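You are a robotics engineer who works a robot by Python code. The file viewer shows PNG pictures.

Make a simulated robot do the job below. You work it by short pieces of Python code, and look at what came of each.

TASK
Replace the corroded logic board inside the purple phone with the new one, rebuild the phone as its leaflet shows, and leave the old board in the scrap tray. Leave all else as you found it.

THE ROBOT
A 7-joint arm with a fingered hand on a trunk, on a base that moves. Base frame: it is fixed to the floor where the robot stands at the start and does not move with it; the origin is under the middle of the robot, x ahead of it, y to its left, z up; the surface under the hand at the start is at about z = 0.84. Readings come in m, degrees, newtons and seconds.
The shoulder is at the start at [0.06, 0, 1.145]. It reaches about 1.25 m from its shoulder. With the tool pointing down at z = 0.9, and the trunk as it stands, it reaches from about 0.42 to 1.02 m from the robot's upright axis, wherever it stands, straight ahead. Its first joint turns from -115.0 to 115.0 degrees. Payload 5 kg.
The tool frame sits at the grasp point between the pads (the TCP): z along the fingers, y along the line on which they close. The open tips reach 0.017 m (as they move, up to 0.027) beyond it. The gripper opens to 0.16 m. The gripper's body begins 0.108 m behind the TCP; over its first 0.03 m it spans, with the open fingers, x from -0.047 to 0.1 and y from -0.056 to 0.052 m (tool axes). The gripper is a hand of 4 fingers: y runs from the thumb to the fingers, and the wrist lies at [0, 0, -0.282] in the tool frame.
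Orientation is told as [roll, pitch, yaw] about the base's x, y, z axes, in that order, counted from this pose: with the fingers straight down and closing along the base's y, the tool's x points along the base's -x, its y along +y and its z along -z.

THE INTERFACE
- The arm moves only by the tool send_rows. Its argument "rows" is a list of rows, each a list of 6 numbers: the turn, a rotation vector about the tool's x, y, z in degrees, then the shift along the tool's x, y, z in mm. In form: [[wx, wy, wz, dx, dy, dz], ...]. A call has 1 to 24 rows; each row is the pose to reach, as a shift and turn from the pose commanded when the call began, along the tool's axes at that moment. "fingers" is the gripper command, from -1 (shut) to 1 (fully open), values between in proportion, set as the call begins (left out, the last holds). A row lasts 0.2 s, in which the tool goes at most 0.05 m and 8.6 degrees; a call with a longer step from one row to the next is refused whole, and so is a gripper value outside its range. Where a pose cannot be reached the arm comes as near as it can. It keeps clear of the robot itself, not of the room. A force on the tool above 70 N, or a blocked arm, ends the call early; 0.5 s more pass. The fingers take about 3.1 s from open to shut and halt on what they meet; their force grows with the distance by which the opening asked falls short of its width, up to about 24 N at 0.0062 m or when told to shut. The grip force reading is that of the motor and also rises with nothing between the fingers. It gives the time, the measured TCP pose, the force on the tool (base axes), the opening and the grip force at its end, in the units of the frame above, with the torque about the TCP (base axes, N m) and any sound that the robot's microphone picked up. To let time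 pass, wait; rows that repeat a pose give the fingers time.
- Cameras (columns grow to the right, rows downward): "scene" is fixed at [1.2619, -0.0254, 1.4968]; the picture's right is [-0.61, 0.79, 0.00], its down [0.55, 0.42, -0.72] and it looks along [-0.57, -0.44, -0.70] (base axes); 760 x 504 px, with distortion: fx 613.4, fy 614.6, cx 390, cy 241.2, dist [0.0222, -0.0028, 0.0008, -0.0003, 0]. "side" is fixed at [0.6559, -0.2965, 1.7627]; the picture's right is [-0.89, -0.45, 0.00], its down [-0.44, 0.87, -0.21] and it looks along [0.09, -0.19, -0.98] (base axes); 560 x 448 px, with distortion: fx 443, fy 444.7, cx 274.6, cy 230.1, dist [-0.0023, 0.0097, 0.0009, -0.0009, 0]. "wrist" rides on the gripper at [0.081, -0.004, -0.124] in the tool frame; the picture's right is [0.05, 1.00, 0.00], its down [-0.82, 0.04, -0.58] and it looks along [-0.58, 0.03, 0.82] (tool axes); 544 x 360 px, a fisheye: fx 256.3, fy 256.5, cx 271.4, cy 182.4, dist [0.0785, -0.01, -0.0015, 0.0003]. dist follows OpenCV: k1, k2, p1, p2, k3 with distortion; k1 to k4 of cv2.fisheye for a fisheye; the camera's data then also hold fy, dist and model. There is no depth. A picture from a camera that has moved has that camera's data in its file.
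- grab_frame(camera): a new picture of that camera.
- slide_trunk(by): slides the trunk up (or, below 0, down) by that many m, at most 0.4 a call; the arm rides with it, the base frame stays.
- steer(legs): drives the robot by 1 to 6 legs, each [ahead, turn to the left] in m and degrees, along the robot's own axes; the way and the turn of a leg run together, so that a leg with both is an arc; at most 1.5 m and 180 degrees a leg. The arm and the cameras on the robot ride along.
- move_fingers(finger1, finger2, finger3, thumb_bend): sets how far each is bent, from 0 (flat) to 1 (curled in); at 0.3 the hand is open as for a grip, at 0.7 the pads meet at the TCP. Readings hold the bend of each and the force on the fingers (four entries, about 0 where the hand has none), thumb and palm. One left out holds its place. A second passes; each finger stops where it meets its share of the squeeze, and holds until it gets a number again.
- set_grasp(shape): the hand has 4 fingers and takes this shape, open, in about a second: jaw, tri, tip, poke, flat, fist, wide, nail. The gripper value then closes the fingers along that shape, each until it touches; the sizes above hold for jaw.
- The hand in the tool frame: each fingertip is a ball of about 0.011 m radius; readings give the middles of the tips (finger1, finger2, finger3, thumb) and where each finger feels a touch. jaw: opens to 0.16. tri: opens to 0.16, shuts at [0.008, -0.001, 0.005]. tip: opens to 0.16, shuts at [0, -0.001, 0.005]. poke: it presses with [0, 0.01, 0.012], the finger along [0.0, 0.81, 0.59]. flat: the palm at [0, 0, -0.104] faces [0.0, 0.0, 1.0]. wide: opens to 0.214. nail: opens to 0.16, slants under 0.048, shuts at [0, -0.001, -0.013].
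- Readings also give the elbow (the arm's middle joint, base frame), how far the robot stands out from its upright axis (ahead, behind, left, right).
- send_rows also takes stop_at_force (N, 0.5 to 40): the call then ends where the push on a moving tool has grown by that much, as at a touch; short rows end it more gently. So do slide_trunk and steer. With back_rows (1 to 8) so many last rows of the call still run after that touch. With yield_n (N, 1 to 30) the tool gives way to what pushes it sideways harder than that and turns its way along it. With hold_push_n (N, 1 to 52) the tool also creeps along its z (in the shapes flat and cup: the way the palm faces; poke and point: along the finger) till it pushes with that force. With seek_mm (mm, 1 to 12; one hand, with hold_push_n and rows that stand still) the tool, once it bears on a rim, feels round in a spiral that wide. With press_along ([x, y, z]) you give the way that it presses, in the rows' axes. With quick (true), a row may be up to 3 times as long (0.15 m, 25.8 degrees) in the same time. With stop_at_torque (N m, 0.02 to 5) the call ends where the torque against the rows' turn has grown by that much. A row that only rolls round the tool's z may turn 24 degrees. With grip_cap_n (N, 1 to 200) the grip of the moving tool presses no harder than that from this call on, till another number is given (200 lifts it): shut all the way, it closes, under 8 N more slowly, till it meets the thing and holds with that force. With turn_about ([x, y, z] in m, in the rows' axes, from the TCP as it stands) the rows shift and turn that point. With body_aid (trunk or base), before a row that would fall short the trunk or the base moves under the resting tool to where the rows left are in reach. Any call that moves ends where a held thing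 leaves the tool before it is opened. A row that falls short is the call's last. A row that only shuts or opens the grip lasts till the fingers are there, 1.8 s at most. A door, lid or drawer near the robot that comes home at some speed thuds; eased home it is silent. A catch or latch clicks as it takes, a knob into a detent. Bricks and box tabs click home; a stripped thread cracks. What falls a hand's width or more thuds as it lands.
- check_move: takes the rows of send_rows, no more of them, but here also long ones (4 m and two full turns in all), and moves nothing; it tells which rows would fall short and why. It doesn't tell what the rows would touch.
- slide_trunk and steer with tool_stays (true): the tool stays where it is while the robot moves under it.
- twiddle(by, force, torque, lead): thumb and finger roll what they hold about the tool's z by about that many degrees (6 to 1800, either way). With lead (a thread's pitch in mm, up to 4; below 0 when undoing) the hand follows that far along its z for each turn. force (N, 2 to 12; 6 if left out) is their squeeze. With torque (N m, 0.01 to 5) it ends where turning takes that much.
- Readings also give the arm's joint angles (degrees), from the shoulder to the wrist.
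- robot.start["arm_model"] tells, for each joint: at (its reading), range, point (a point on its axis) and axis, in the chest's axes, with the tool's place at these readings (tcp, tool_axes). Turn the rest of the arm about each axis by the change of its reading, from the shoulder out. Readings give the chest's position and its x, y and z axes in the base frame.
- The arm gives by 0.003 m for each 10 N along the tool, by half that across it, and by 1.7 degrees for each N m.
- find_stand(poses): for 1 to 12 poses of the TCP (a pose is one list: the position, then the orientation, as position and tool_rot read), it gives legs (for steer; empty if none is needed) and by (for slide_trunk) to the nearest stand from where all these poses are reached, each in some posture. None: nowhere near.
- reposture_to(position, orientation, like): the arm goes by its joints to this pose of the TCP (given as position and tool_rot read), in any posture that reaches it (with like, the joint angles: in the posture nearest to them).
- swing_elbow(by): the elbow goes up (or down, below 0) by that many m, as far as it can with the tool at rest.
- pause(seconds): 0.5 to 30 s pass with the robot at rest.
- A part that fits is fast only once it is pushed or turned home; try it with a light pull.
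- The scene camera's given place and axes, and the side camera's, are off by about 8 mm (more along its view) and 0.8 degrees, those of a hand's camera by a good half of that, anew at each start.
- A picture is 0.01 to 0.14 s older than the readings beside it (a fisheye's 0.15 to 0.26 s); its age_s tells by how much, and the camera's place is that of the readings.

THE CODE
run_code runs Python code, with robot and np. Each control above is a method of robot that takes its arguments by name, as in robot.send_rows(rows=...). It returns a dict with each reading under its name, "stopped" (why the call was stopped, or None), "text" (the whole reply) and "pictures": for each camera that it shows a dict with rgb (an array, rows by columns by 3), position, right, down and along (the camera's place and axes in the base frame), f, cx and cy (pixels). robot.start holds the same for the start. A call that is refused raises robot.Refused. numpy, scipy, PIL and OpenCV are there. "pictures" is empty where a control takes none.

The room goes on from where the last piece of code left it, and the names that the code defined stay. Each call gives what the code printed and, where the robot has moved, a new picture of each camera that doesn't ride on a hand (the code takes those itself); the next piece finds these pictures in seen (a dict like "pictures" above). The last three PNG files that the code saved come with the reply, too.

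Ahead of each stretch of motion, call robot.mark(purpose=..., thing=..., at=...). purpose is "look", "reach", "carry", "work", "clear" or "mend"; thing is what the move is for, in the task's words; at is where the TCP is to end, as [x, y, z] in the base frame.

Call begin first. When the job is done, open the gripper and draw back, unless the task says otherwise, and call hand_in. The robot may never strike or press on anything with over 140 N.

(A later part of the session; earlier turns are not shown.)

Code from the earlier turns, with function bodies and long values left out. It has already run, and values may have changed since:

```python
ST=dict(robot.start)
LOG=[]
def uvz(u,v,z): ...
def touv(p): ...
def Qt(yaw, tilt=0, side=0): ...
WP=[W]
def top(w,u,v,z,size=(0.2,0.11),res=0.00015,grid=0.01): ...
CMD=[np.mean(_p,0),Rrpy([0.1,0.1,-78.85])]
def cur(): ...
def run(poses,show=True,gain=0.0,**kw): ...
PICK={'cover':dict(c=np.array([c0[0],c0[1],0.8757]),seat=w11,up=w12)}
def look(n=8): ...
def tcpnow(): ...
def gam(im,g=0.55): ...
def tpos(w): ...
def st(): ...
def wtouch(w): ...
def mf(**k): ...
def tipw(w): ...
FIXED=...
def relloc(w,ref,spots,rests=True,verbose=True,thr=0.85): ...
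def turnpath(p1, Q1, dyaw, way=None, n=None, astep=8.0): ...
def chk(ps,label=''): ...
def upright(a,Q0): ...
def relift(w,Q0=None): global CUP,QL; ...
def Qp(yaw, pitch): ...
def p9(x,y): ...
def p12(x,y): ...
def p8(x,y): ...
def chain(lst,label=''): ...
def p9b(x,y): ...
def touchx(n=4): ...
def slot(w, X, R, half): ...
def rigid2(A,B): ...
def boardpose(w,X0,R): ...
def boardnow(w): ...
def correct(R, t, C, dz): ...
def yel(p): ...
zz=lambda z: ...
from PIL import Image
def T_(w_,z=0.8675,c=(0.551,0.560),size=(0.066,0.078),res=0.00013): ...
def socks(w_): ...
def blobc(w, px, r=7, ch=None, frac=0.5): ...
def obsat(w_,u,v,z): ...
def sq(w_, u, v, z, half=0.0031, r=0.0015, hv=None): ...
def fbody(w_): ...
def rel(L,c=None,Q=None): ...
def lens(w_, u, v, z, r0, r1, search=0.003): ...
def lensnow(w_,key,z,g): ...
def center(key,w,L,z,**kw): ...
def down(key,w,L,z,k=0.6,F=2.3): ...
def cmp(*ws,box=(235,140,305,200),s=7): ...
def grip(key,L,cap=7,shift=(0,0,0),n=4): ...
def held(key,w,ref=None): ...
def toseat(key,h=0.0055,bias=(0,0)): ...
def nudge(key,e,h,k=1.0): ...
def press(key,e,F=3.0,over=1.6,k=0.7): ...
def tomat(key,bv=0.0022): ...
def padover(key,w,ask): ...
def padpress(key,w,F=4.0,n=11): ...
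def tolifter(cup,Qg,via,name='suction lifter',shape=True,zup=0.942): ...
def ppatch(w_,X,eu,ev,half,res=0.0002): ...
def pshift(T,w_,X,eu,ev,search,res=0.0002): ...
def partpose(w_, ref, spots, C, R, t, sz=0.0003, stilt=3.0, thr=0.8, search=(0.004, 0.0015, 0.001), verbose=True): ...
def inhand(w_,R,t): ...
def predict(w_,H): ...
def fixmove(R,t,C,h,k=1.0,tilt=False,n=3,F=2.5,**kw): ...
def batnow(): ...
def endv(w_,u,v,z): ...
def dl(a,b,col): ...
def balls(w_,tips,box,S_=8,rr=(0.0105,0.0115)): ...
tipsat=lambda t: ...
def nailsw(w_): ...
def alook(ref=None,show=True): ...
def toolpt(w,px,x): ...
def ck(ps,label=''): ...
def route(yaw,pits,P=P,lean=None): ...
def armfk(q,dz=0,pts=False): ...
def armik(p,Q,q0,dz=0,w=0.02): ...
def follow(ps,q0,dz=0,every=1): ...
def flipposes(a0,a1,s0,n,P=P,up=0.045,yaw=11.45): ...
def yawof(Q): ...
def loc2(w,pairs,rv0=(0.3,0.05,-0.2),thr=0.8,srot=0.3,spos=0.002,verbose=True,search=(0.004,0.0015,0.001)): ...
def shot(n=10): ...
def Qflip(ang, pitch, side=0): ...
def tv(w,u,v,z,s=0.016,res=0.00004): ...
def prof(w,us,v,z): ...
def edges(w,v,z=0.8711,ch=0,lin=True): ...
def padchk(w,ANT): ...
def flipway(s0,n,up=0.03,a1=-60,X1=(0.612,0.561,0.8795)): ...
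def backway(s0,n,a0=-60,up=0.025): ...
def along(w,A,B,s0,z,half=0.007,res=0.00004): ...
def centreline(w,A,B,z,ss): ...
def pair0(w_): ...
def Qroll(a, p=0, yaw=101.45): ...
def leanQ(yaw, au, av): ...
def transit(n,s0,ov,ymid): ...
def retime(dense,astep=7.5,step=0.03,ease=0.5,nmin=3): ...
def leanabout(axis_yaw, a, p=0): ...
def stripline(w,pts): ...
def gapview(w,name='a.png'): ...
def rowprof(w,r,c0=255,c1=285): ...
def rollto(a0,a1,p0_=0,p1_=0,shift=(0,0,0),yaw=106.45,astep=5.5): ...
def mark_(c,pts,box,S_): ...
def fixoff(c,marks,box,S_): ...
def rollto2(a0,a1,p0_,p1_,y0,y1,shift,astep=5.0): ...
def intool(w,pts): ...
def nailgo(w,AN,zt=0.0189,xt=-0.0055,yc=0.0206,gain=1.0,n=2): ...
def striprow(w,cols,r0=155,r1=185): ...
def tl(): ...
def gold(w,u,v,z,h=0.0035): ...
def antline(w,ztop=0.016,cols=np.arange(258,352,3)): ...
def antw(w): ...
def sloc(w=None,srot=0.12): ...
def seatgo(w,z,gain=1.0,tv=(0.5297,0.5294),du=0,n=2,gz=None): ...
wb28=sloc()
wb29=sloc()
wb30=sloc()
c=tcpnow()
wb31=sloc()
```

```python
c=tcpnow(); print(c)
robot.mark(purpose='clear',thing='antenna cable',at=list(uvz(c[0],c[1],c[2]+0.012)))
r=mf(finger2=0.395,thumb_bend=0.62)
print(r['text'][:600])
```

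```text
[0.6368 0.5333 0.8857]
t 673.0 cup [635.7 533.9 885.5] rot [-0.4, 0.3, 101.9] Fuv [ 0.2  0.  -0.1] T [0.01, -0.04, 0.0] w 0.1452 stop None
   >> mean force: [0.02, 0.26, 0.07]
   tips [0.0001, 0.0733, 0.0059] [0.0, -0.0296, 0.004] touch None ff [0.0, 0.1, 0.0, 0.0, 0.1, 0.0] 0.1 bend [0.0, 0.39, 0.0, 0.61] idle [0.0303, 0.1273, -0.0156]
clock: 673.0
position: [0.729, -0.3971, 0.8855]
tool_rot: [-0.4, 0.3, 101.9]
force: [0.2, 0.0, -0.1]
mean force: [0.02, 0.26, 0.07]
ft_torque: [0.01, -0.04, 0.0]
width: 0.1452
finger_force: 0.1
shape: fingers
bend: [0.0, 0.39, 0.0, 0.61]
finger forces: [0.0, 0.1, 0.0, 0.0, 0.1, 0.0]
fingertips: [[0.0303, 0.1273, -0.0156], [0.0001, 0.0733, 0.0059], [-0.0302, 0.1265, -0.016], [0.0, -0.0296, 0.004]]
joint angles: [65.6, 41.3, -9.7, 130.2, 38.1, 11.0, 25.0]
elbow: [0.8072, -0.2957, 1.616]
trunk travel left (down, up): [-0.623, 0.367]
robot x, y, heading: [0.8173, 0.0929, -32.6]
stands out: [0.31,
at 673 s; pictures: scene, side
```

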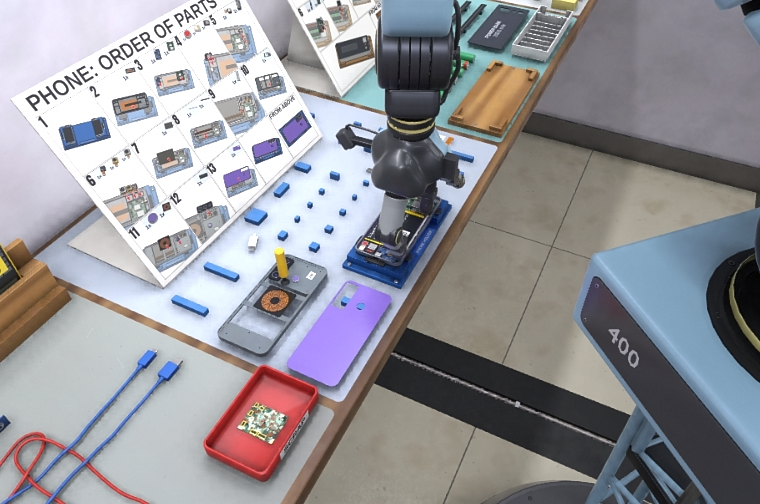

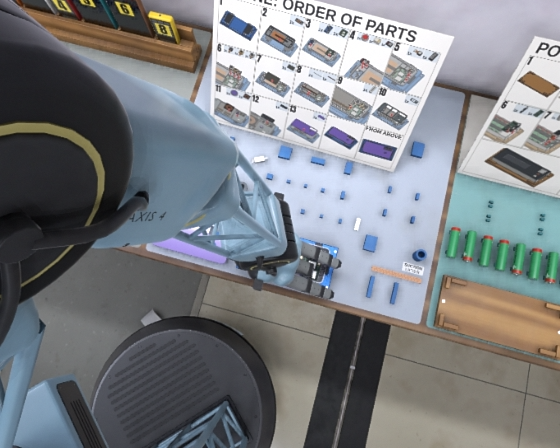

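```python
w=sloc(); wA_rel=w
centreline(w,(0.58,0.5305),(0.648,0.5305),0.8694,np.arange(0.001,0.067,0.001))
F=PICK['flex']
print({k:type(v) for k,v in F.items()})
print('cmd',touv(F['cmd'][0]),'touch',F['touch'],'tips',F['tips']); print('restcmd',touv(F['restcmd'][0]),F['resttips'])
for k in ('seat','up','rest','left'): print(k,(tpos(F[k])*1000).round(2), yawof(F[k]['vis'][1]) if callable(yawof) else '')
ims=[gam(F[k]['rgb'],0.7) for k in ('seat','up','rest','left')]
Image.fromarray(np.vstack([np.hstack(ims[:2]),np.hstack(ims[2:])])).resize((1600,1059),Image.LANCZOS).save('a.png')
Image.fromarray(gam(w['rgb'],0.7)).resize((1088,720),Image.LANCZOS).save('b.png')
```

```text
loc2 n=28 rms 1.70 tcp [636.15 535.54 886.75] vis-cmd [-0.66  2.29  1.08] [-0.11  0.04 -0.08]
   line [580.   529.09] [648.   528.85] n 62 width 2.92 sd 0.05
{'seat': <class 'dict'>, 'cmd': <class 'tuple'>, 'touch': <class 'list'>, 'tips': <class 'list'>, 'up': <class 'dict'>, 'rest': <class 'dict'>, 'restcmd': <class 'tuple'>, 'resttips': <class 'list'>, 'left': <class 'dict'>}
cmd [0.5921 0.5431 0.886 ] touch [None, [-0.0003, 0.0752, 0.0169], None, [0.0005, -0.026, 0.018]] tips [[0.0297, 0.1251, -0.015], [0.0003, 0.0716, 0.0062], [-0.0297, 0.1233, -0.0147], [0.0, -0.0244, 0.0049]]
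restcmd [0.357  0.5845 0.8609] [[0.0297, 0.1251, -0.015], [-0.0002, 0.0681, 0.0056], [-0.0297, 0.1233, -0.0147], [-0.0005, -0.0273, 0.0058]]
seat [592.47 543.96 886.91] -78.81378225336124
up [592.9  543.44 893.13] -78.81122104756683
rest [357.5  587.06 861.01] -78.57718392888746
left [358.09 586.76 871.73] -78.6569146264853
at 673 s; pictures: a.png, b.png
```

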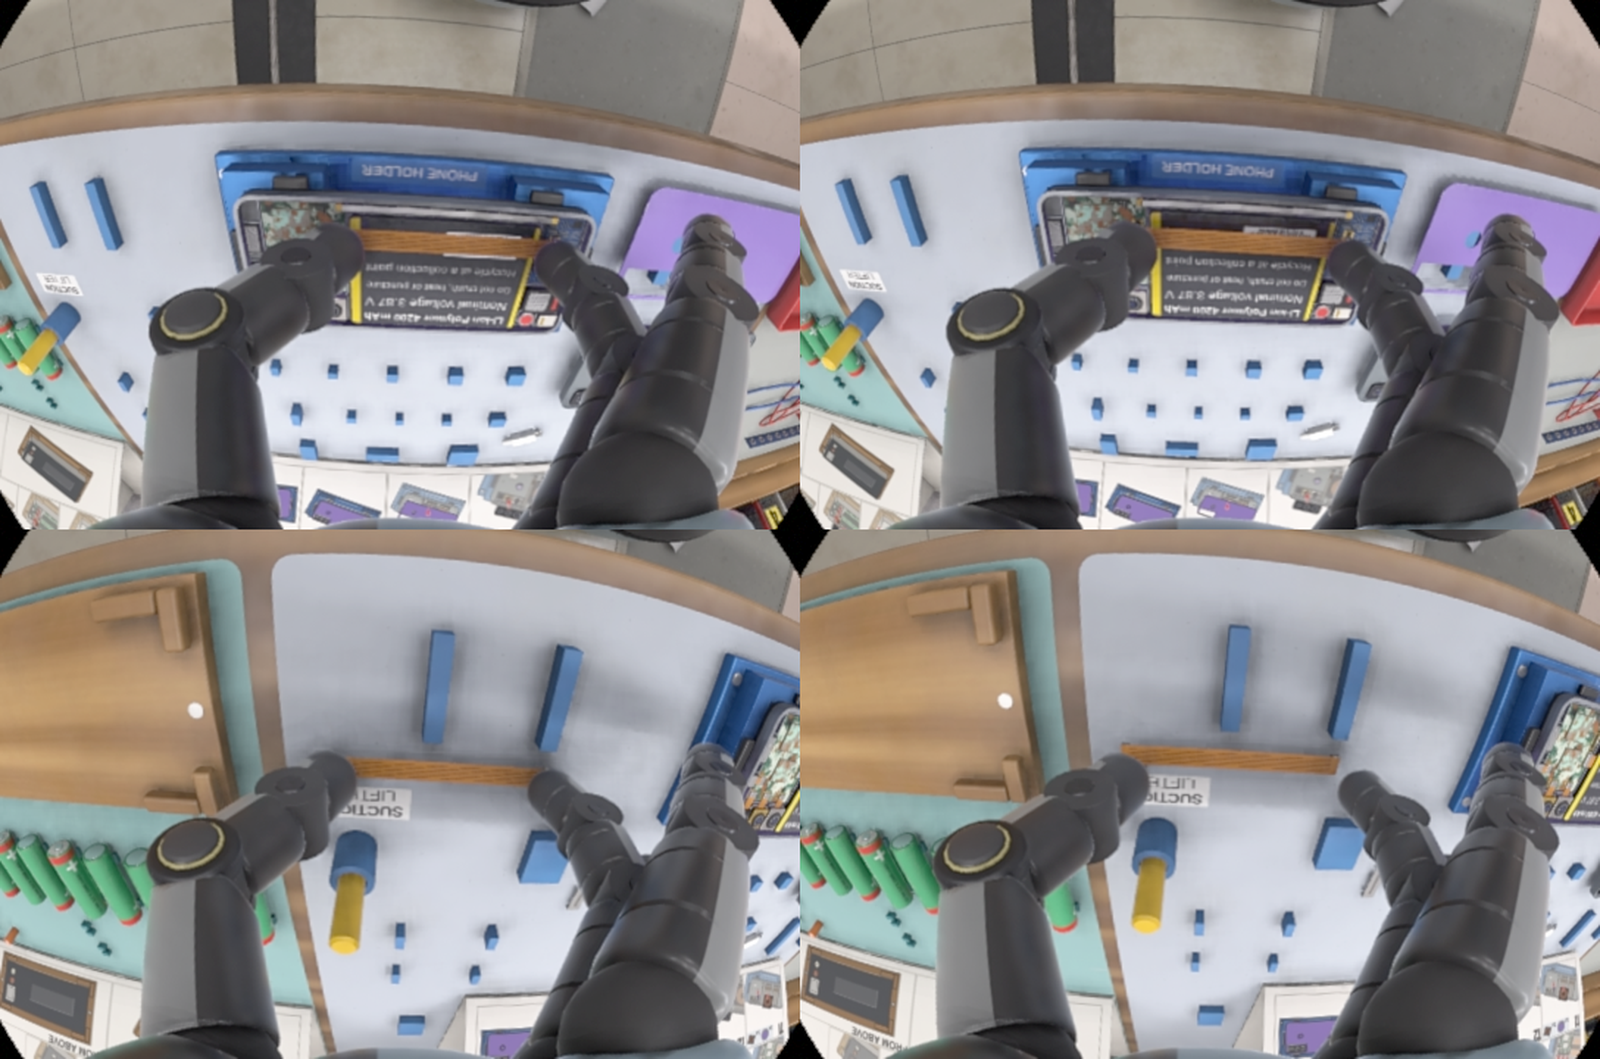

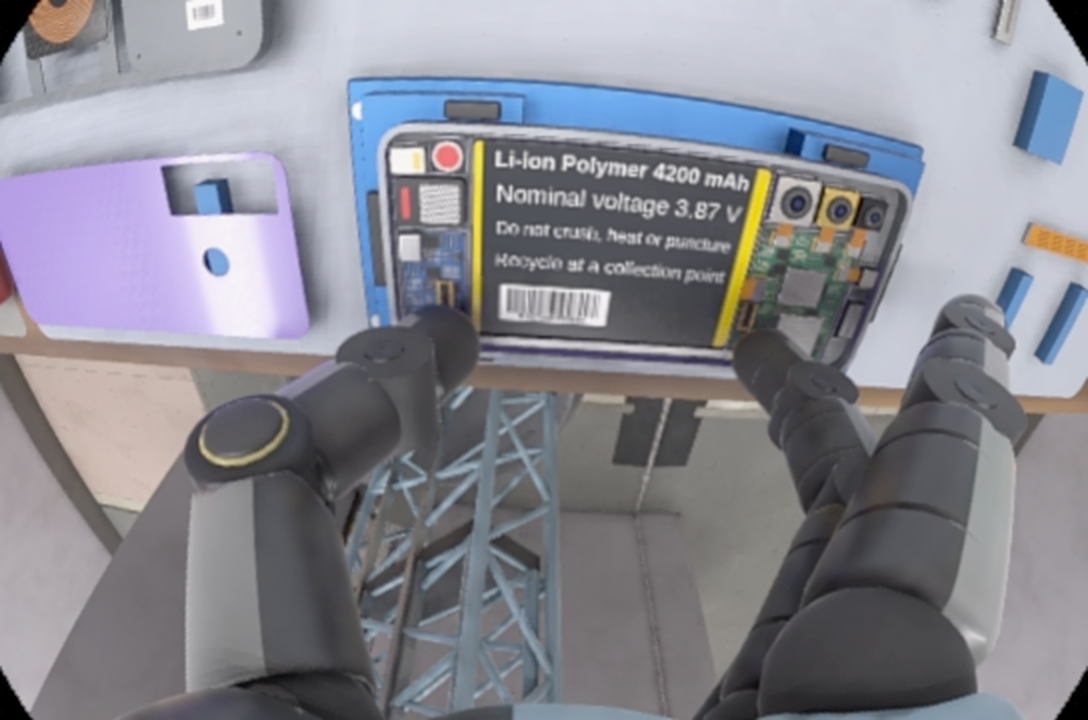

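```python
idx={k:[i for i,x in enumerate(WP) if x is F[k]][0] for k in ('seat','up','rest','left')}; print(idx,len(WP))
for i in range(idx['seat']-8,idx['left']+3):
    x=WP[i]
    print(i,(touv(x['tcp'][0])*1000).round(1),(tpos(x)*1000).round(2) if 'vis' in x else None, round(yawof(x['tcp'][1]),1))
print(FIXED)
```

```text
{'seat': 68, 'up': 69, 'rest': 70, 'left': 71} 279
60 [561.5 552.4 887.7] [562.77 552.17 887.69] -168.6
61 [561.5 552.1 896. ] [562.09 553.09 894.42] -168.6
62 [472.5 671.  861.1] [474.51 671.83 861.55] -168.6
63 [472.5 671.  885. ] [475.77 672.33 885.86] -168.6
64 [617.  543.5 897. ] [618.12 544.44 898.46] -78.6
65 [593.5 543.2 891.5] [595.39 544.15 893.12] -78.7
66 [592.1 543.1 886.1] [592.74 544.1  886.27] -78.7
67 [592.1 543.1 886. ] [592.79 543.82 886.18] -78.7
68 [592.1 543.1 886. ] [592.47 543.96 886.91] -78.7
69 [592.1 543.1 894. ] [592.9  543.44 893.13] -78.7
70 [357.  584.5 860.9] [357.5  587.06 861.01] -78.7
71 [357.  584.5 874.9] [358.09 586.76 871.73] -78.7
72 [593.  531.5 893.5] [593.92 532.38 896.18] -78.7
73 [593.7 531.1 886.9] [594.12 530.93 886.07] -78.7
[(0.59, 0.5196, 0.8498, 0.005), (0.605, 0.5196, 0.8498, 0.005), (0.62, 0.5196, 0.8498, 0.005), (0.6643, 0.5888, 0.8701, 0.005), (0.668, 0.576, 0.8695, 0.006), (0.527, 0.5518, 0.87, 0.004), (0.527, 0.541, 0.87, 0.004), (0.5074, 0.5227, 0.8505, 0.004), (0.507, 0.5984, 0.85, 0.004), (0.695, 0.5227, 0.8505, 0.004), (0.695, 0.5984, 0.8505, 0.004), (0.6745, 0.531, 0.8685, 0.003), (0.5525, 0.5212, 0.868, 0.003), (0.5394, 0.5212, 0.868, 0.003), (0.6505, 0.5212, 0.868, 0.003), (0.663, 0.5212, 0.868, 0.003), (0.676, 0.561, 0.87, 0.004)]
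at 673 s; pictures: none, as the robot has not moved
```

```python
ims=[gam(top(WP[i],0.6165,0.545,0.8715,size=(0.13,0.03),res=0.00009),0.7) for i in (63,64,65,72)]
ims.append(gam(top(WP[71],0.378,0.587,0.8455,size=(0.13,0.03),res=0.00009),0.7))
Image.fromarray(np.vstack(ims)).save('a.png'); print(ims[0].shape)
```

```text
(333, 1444, 3)
at 673 s; pictures: a.png
```

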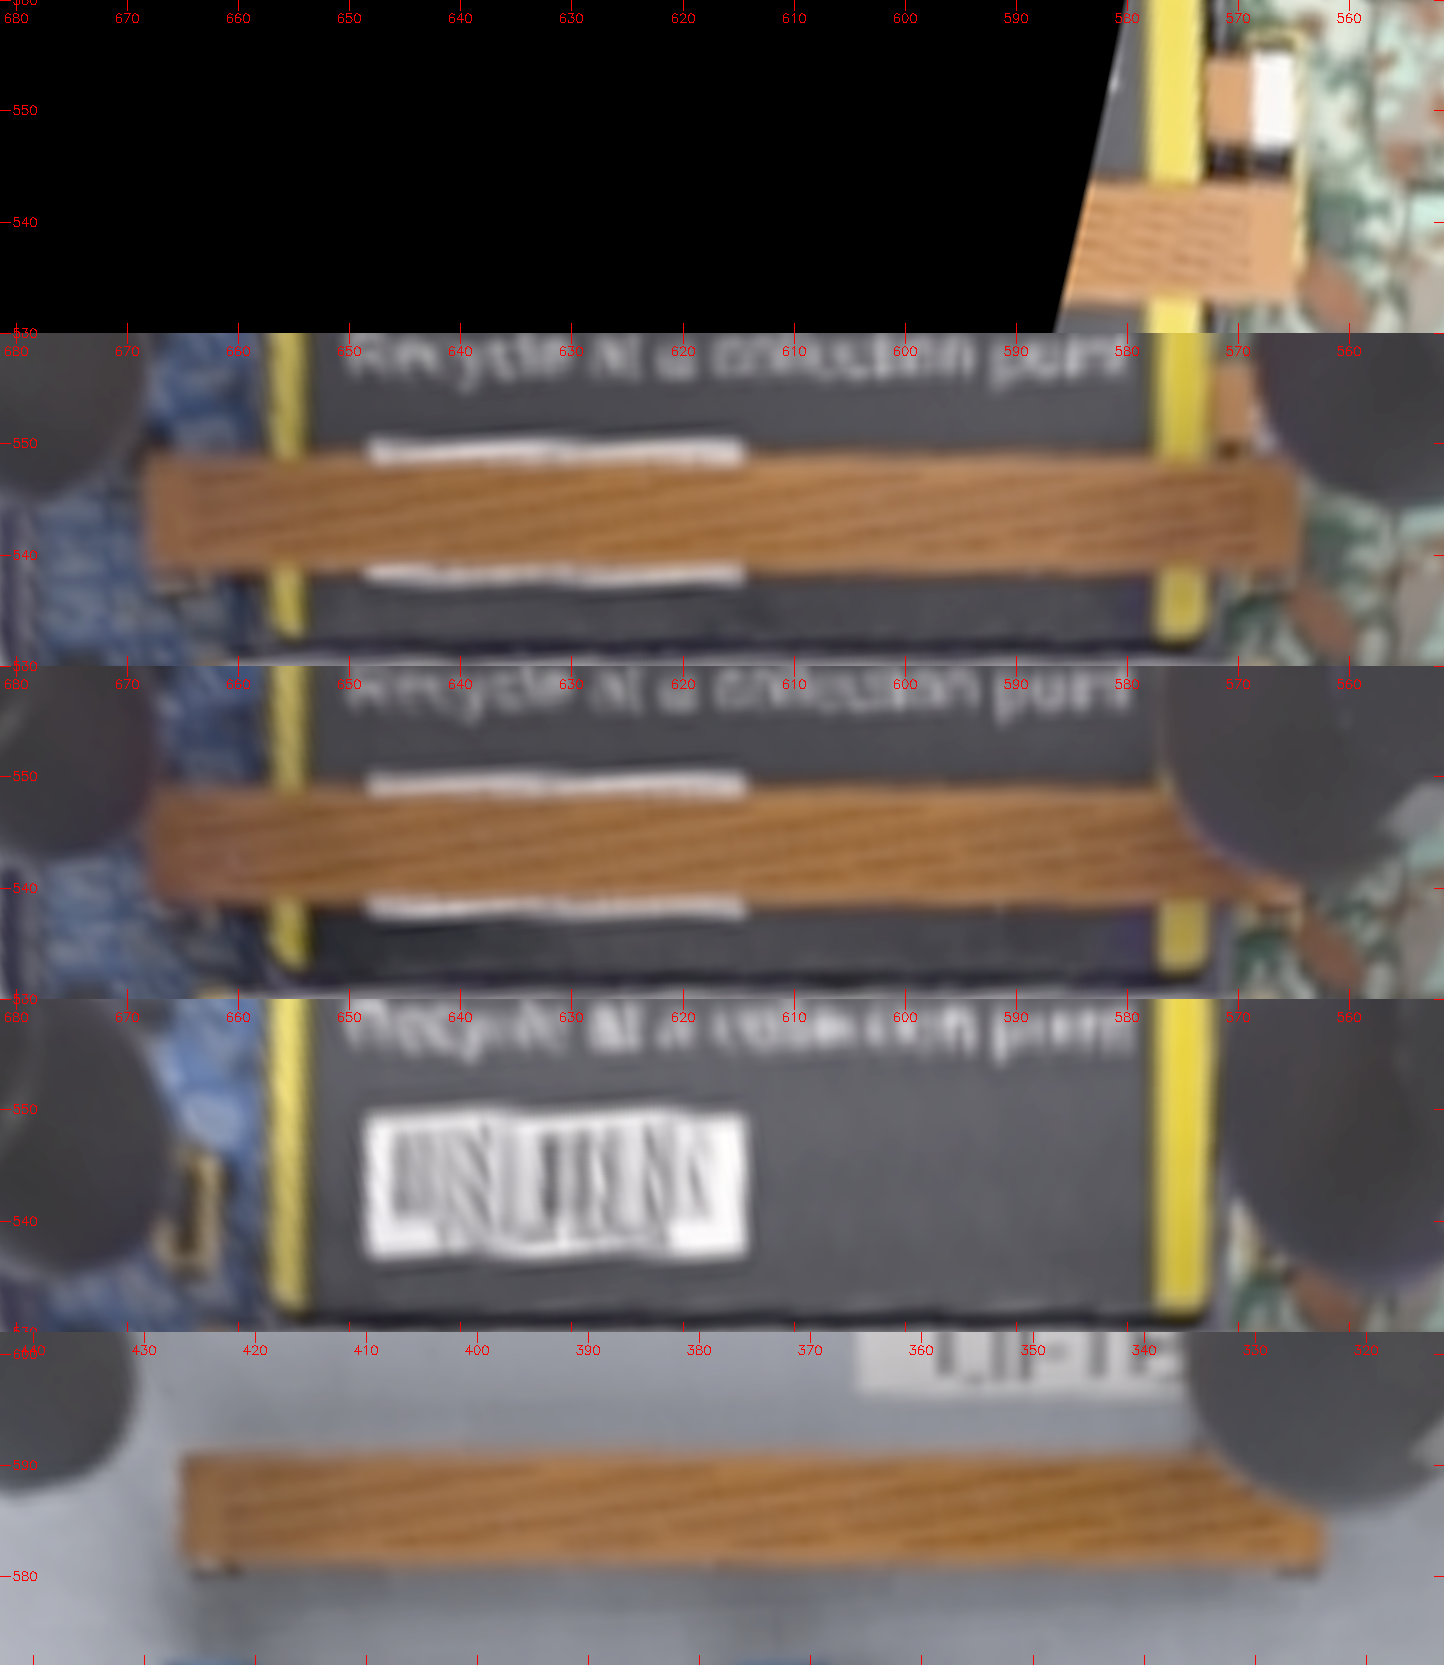

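```python
QF=Qt(-78.55)
c=tcpnow()
up=rel([(0,0,1.5),(0,0,5),(0,0,11)])
save=cur()
CMD[:]=[up[-1][0],up[-1][1]]
dy=(-78.55+360)-yawof(save[1]); print(dy)
tp=turnpath(uvz(0.3538,0.5850,0.874),QF,dy,way=[uvz(c[0]-0.01,c[1]+0.005,0.912),uvz(0.36,0.585,0.905)])
CMD[:]=list(save)
print(len(tp)); 
ps=up+tp+tp[-1:]*2
r=chk(ps[::2]+ps[-1:]); print(r['text'][:900])
print([(touv(p)*1000).round(0).tolist() for p,_ in ps])
```

```text
179.61878494739324
26
 every row is in reach
every row is in reach
fingertips at the last pose, as now bent (base frame): [[0.581, -0.449, 0.89], [0.534, -0.489, 0.868], [0.592, -0.508, 0.89], [0.434, -0.509, 0.87]]
[[637.0, 533.0, 887.0], [637.0, 533.0, 891.0], [637.0, 533.0, 897.0], [634.0, 535.0, 901.0], [631.0, 536.0, 905.0], [627.0, 537.0, 908.0], [620.0, 539.0, 910.0], [611.0, 541.0, 911.0], [601.0, 543.0, 911.0], [589.0, 545.0, 911.0], [576.0, 547.0, 911.0], [561.0, 550.0, 910.0], [544.0, 553.0, 910.0], [526.0, 556.0, 909.0], [508.0, 559.0, 909.0], [489.0, 562.0, 908.0], [470.0, 566.0, 908.0], [452.0, 569.0, 907.0], [434.0, 572.0, 907.0], [417.0, 575.0, 907.0], [402.0, 578.0, 906.0], [389.0, 580.0, 906.0], [377.0, 582.0, 905.0], [367.0, 584.0, 902.0], [360.0, 585.0, 896.0], [357.0, 585.0, 890.0], [356.0, 585.0, 884.0], [355.0, 585.0, 879.0], [354.0, 585.0, 874.0], [354.0, 585.0, 874.0], [354.0, 585.0, 874.0]]
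at 673 s; pictures: scene, side
```

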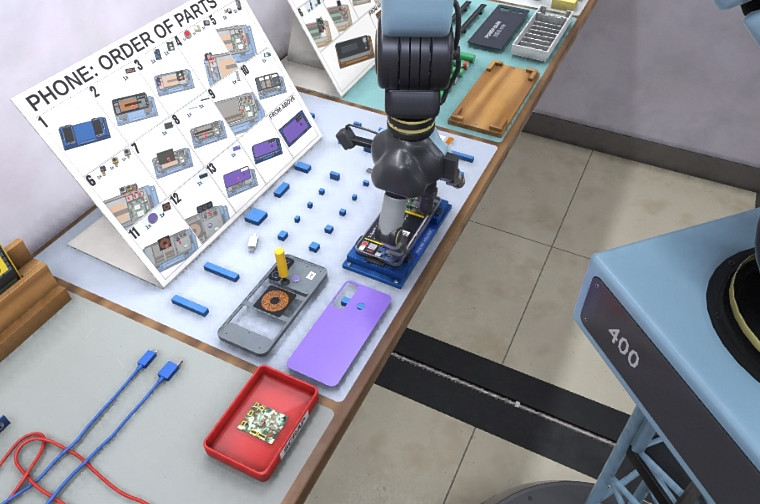

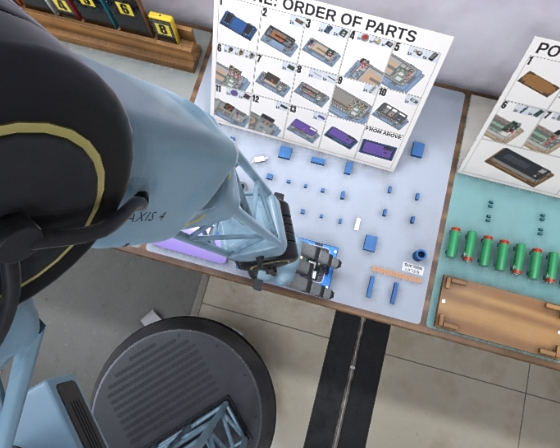

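```python
robot.mark(purpose='clear',thing='antenna cable',at=list(up[-1][0]))
run(up)
if not ST['stopped'] and 'pop' not in str(ST.get('text','')):
    robot.mark(purpose='reach',thing='flex cable',at=list(uvz(0.3545,0.5865,0.861)))
    run(tp+tp[-1:]*2)
    st(); w=look(10); wf0=w
    relloc(w,WP[71],[])
    Image.fromarray(gam(w['rgb'],0.7)).resize((1088,720),Image.LANCZOS).save('b.png')
    Image.fromarray(np.vstack([gam(top(x,0.378,0.587,0.8455,size=(0.13,0.03),res=0.00009),0.7) for x in (WP[71],w)])).save('a.png')
```

```text
t 674.0 cup [635.7 533.8 895.9] rot [-0.4, 0.4, 101.9] Fuv [-0.6  0.2  0.4] T [-0.02, 0.03, 0.01] w 0.1446 stop None
   meas-cmd [-1.1  0.6 -0.8]
t 679.2 cup [355.5 585.3 884.3] rot [0.1, 0.1, -90.8] Fuv [ 0.1 -0.3  0. ] T [0.0, 0.01, -0.01] w 0.1446 stop None
   meas-cmd [-0.3  0.3  0.3]
t 680.2 cup [352.1 586.5 874.5] rot [-0.2, -0.1, -78.5] Fuv [ 0.2 -0.8 -0.5] T [-0.02, 0.04, 0.0] w 0.1446 stop None
   >> mean force: [-0.22, 0.31, 0.18]
   meas-cmd [-1.7  1.5  0.5]
   tips [0.0001, 0.0733, 0.0059] [0.0, -0.0296, 0.004] touch None ff [0.0, 0.0, 0.0, 0.0, 0.1, 0.1] 0.1 bend [0.0, 0.39, 0.0, 0.62] idle [0.0303, 0.1273, -0.0156]
  loc n=9+0 rms 4.25 cmd [353.8 585.  874. ] vis-cmd [-1.97  0.08  0.02] [-0.09  0.08 -0.05]
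  rel n=8+0 rms 0.51 tcp [351.86 586.11 873.87] vis-cmd [-1.94  1.11 -0.13] [0.02 0.1  0.04]
at 680 s; pictures: scene, side, b.png, a.png
```

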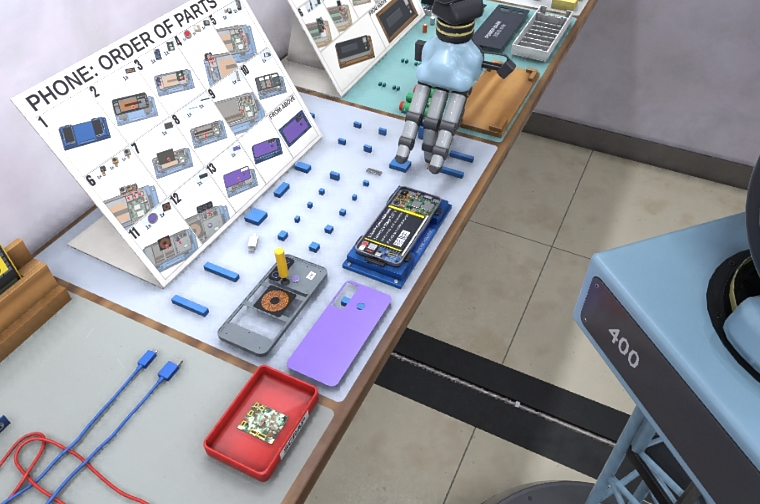

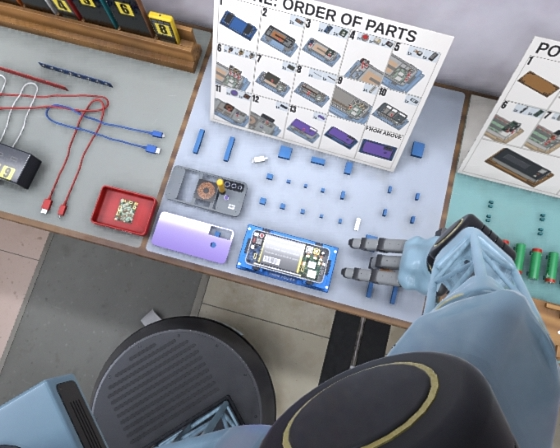

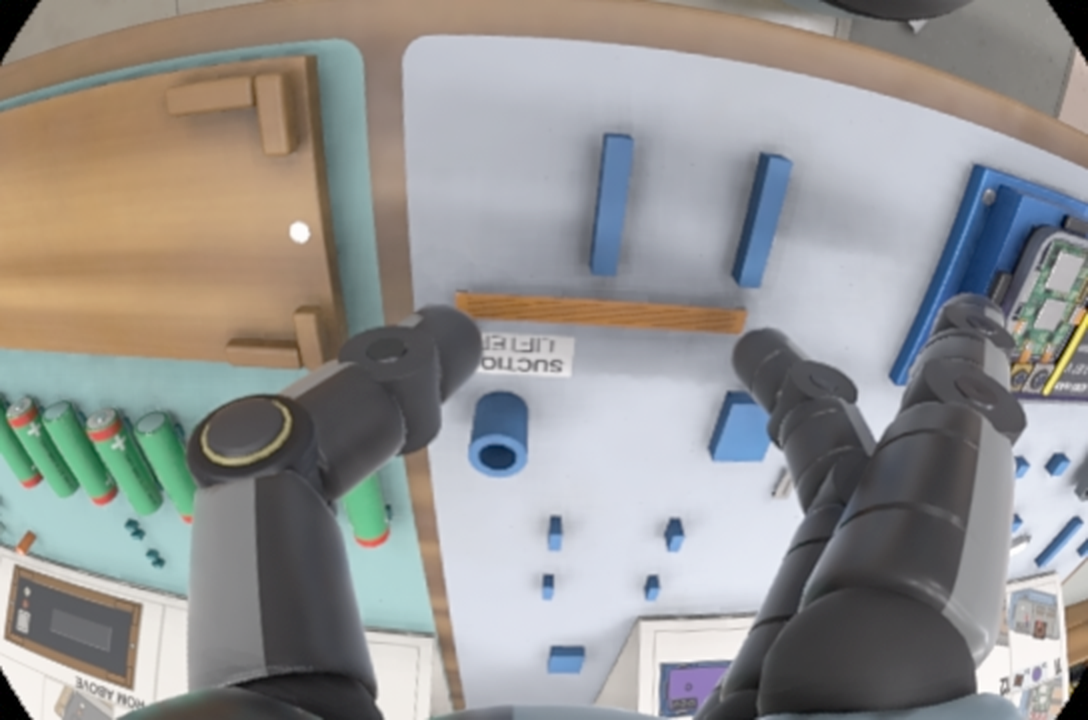

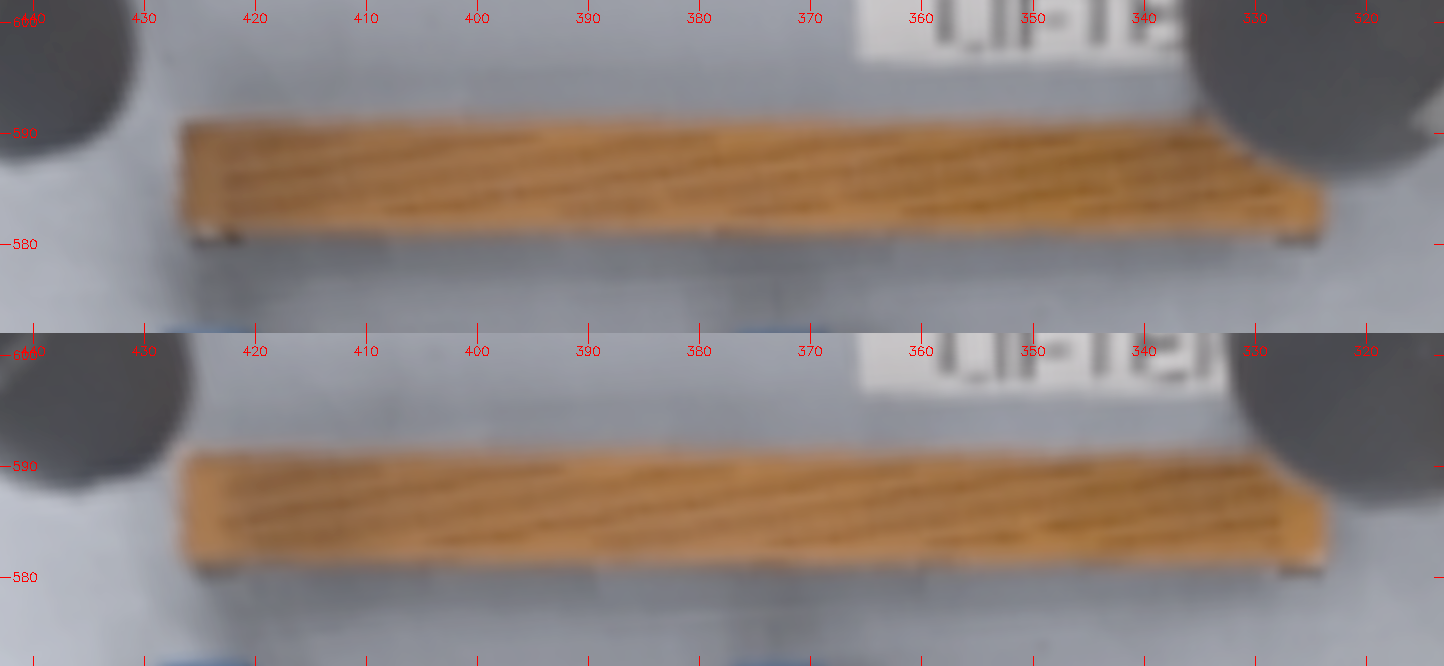

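```python
run(rel([(0.8,0.2,-2.5),(1.4,0.3,-5.5),(1.4,0.3,-8),(1.4,0.3,-8),(1.4,0.3,-8)]),stop_at_force=2.5)
w=look(10); relloc(w,WP[71],[]); wf1=w; nailsw(w)
print(intool(w,[(0.3235,0.5862,0.8455),(0.4267,0.5862,0.8455)]))
print('seat ref',intool(F['seat'],[(0.5645,0.5436,0.8715),(0.6684,0.5436,0.8715)]),F['tips'])
```

```text
t 681.3 cup [354.2 585.3 866.8] rot [-0.2, -0.1, -78.6] Fuv [-0.   0.1 -0.6] T [0.01, 0.03, 0.03] w 0.1446 stop None
   >> mean force: [0.09, -0.13, 0.09]
   meas-cmd [-1.  -0.   0.8]
  loc n=8+0 rms 2.58 cmd [355.2 585.3 866. ] vis-cmd [-1.22  0.55  0.05] [-0.15  0.17 -0.18]
  rel n=6+0 rms 0.36 tcp [353.81 585.59 866.37] vis-cmd [-1.39  0.29  0.37] [-0.1   0.16 -0.14]
   nail tips: thumb [320.2 585.5 848. ] finger [430.8 585.8 848. ]
[array([ -0.66, -30.24,  20.97]), array([-0.41, 72.96, 20.64])]
seat ref [array([  0.25, -27.93,  15.48]), array([ 0.73, 75.97, 15.21])] [[0.0297, 0.1251, -0.015], [0.0003, 0.0716, 0.0062], [-0.0297, 0.1233, -0.0147], [0.0, -0.0244, 0.0049]]
at 681 s; pictures: scene, side
```

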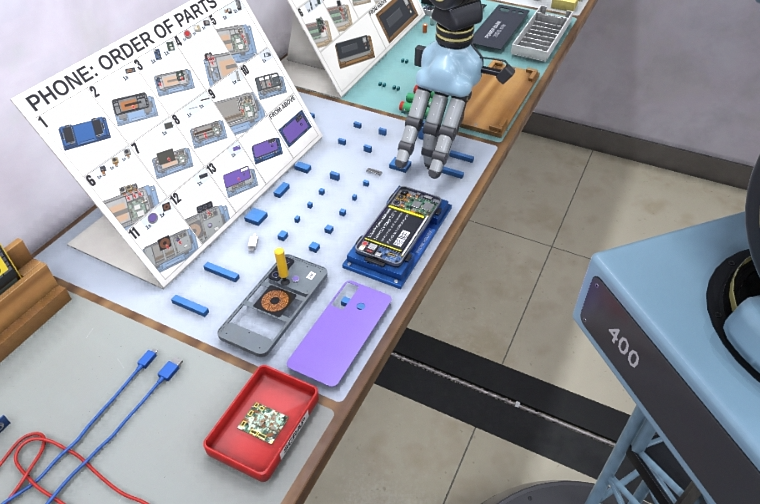

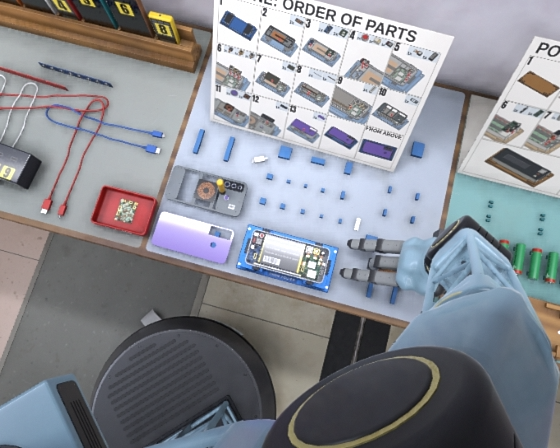

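```python
run(rel([(0.1,0.4,-1.8),(0.1,0.5,-3.6),(0.1,0.5,-5.2),(0.1,0.5,-5.2),(0.1,0.5,-5.2)]),stop_at_force=2.5); st()
w=look(10); relloc(w,WP[71],[]); wf2=w; nailsw(w)
print(intool(w,[(0.3235,0.5862,0.8455),(0.4267,0.5862,0.8455)]))
cmp(F['rest'],w,box=(95,130,415,210),s=2)
a=np.vstack([gam(np.array(Image.fromarray(x['rgb']).crop((190,130,420,200)).resize((1380,420),Image.LANCZOS)),0.65) for x in (F['seat'],F['rest'],w)]); Image.fromarray(a).save('a.png')
```

```text
t 682.5 cup [354.4 584.7 860.9] rot [-0.2, -0.1, -78.6] Fuv [ 0.   0.4 -0.7] T [-0.02, 0.0, -0.03] w 0.1446 stop None
   >> mean force: [0.05, -0.38, -0.24]
   meas-cmd [-0.9 -1.1  0.1]
   tips [0.0001, 0.0733, 0.0059] [0.0, -0.0296, 0.004] touch None ff [0.1, 0.1, 0.0, 0.1, 0.0, 0.0] 0.0 bend [0.0, 0.39, 0.0, 0.62] idle [0.0303, 0.1273, -0.0156]
  loc n=7+0 rms 0.97 cmd [355.3 585.8 860.8] vis-cmd [-1.35  0.23  0.06] [-0.1   0.15 -0.14]
  rel n=5+0 rms 0.42 tcp [353.84 585.88 861.12] vis-cmd [-1.46  0.08  0.32] [-0.08  0.21 -0.1 ]
   nail tips: thumb [320.2 585.8 842.8] finger [430.8 586.  842.7]
[array([ -0.36, -30.28,  15.74]), array([-0.19, 72.92, 15.34])]
at 683 s; pictures: scene, side, a.png
```

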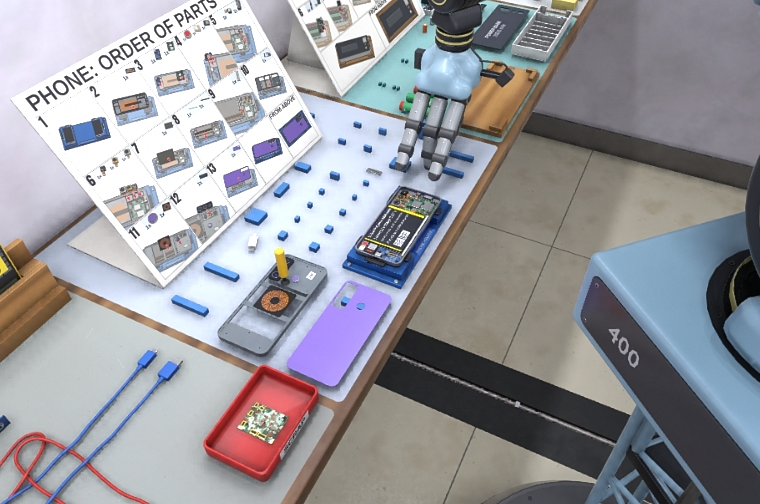

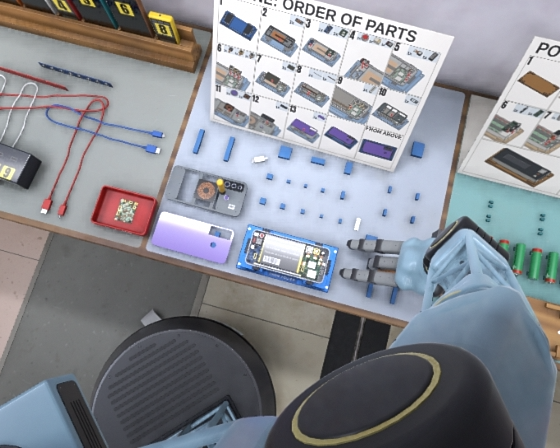

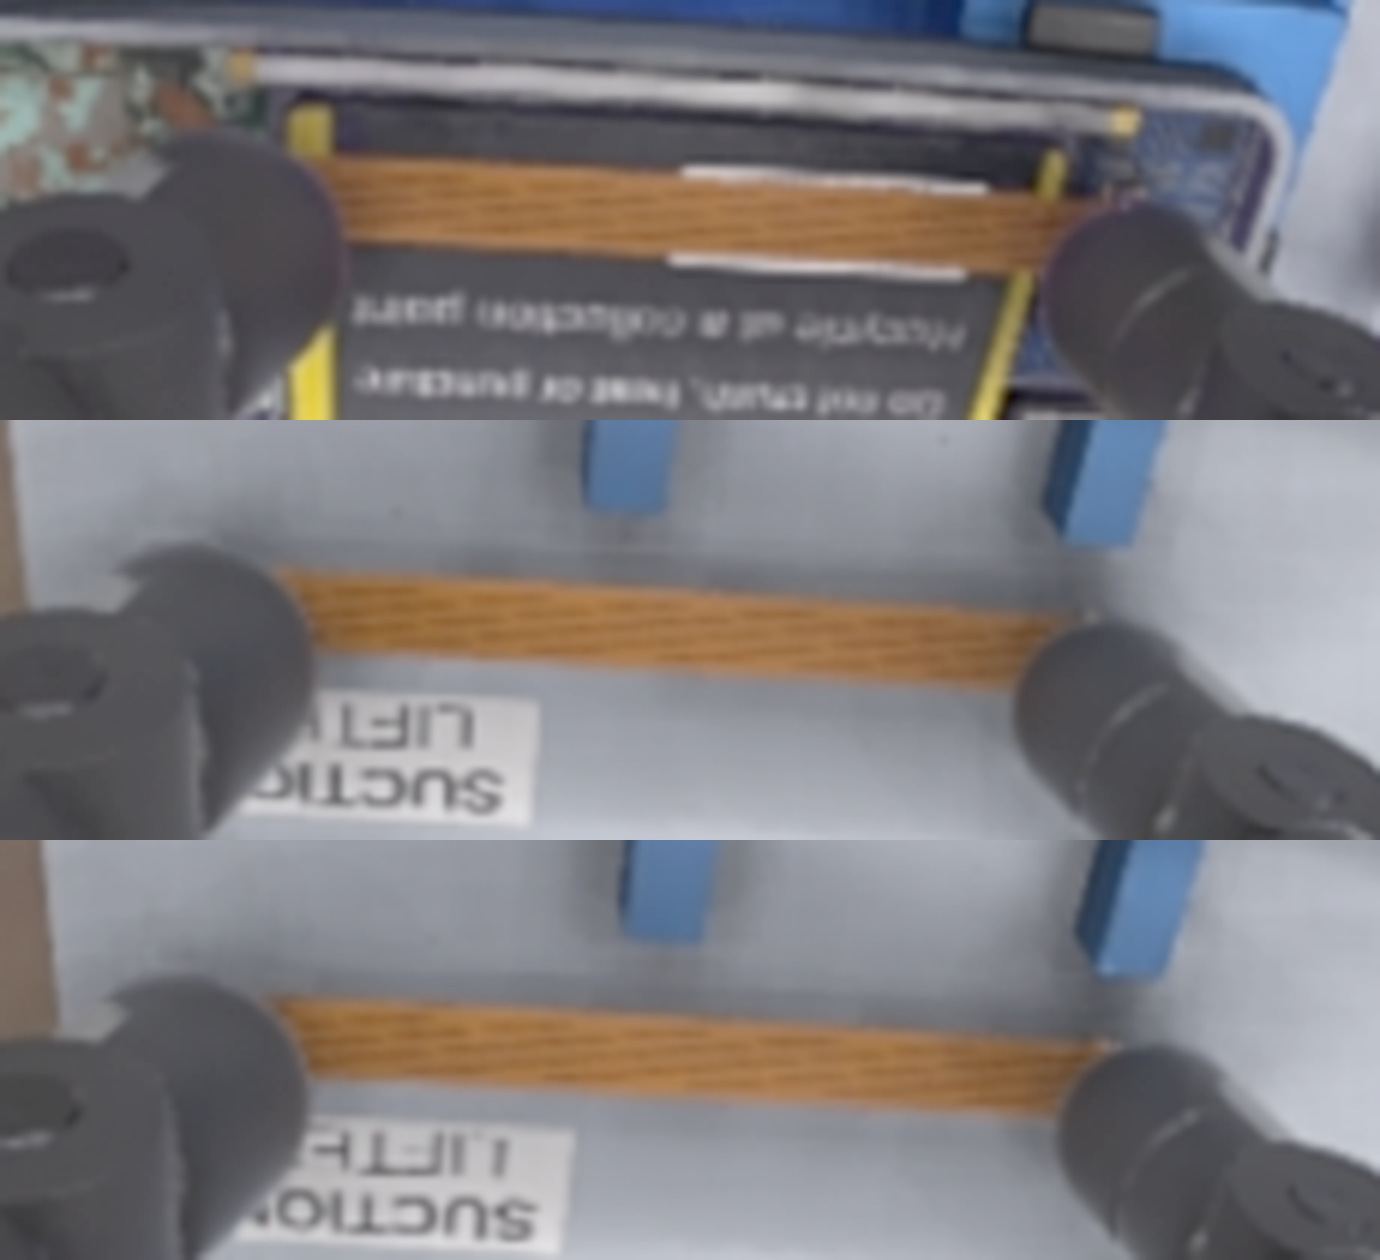

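```python
r=mf(finger2=0.414,thumb_bend=0.663)
w=look(10); relloc(w,WP[71],[]); wf3=w; tipw(w)
a=np.vstack([gam(np.array(Image.fromarray(x['rgb']).crop((190,130,420,200)).resize((1380,420),Image.LANCZOS)),0.65) for x in (F['seat'],wf2,w)]); Image.fromarray(a).save('a.png')
```

```text
t 683.8 cup [354.7 586.1 861.9] rot [-0.1, -0.1, -78.6] Fuv [-0.4  0.4  1.7] T [-0.01, -0.1, 0.01] w 0.1371 stop None
   >> mean force: [0.01, 0.07, 0.42]
   tips [-0.0001, 0.0687, 0.007] [0.0002, -0.0217, 0.0037] touch [None, [-0.0004, 0.0731, 0.0175], None, None] ff [0.1, 1.6, 0.0, 0.0, 0.1, 0.0] 0.5 bend [0.0, 0.41, 0.0, 0.66] idle [0.0303, 0.1273, -0.0156]
  loc n=7+0 rms 1.47 cmd [355.3 585.8 860.8] vis-cmd [-1.37  0.38  0.51] [-0.05  0.06 -0.1 ]
  rel n=5+0 rms 0.61 tcp [353.84 585.99 861.45] vis-cmd [-1.46  0.19  0.65] [-0.02  0.01 -0.08]
    ball centres: finger [422.5 586.2 854.4] thumb [332.1 585.8 857.8]
    contact [426.9 586.5 843.9]
at 684 s; pictures: scene, side, a.png
```

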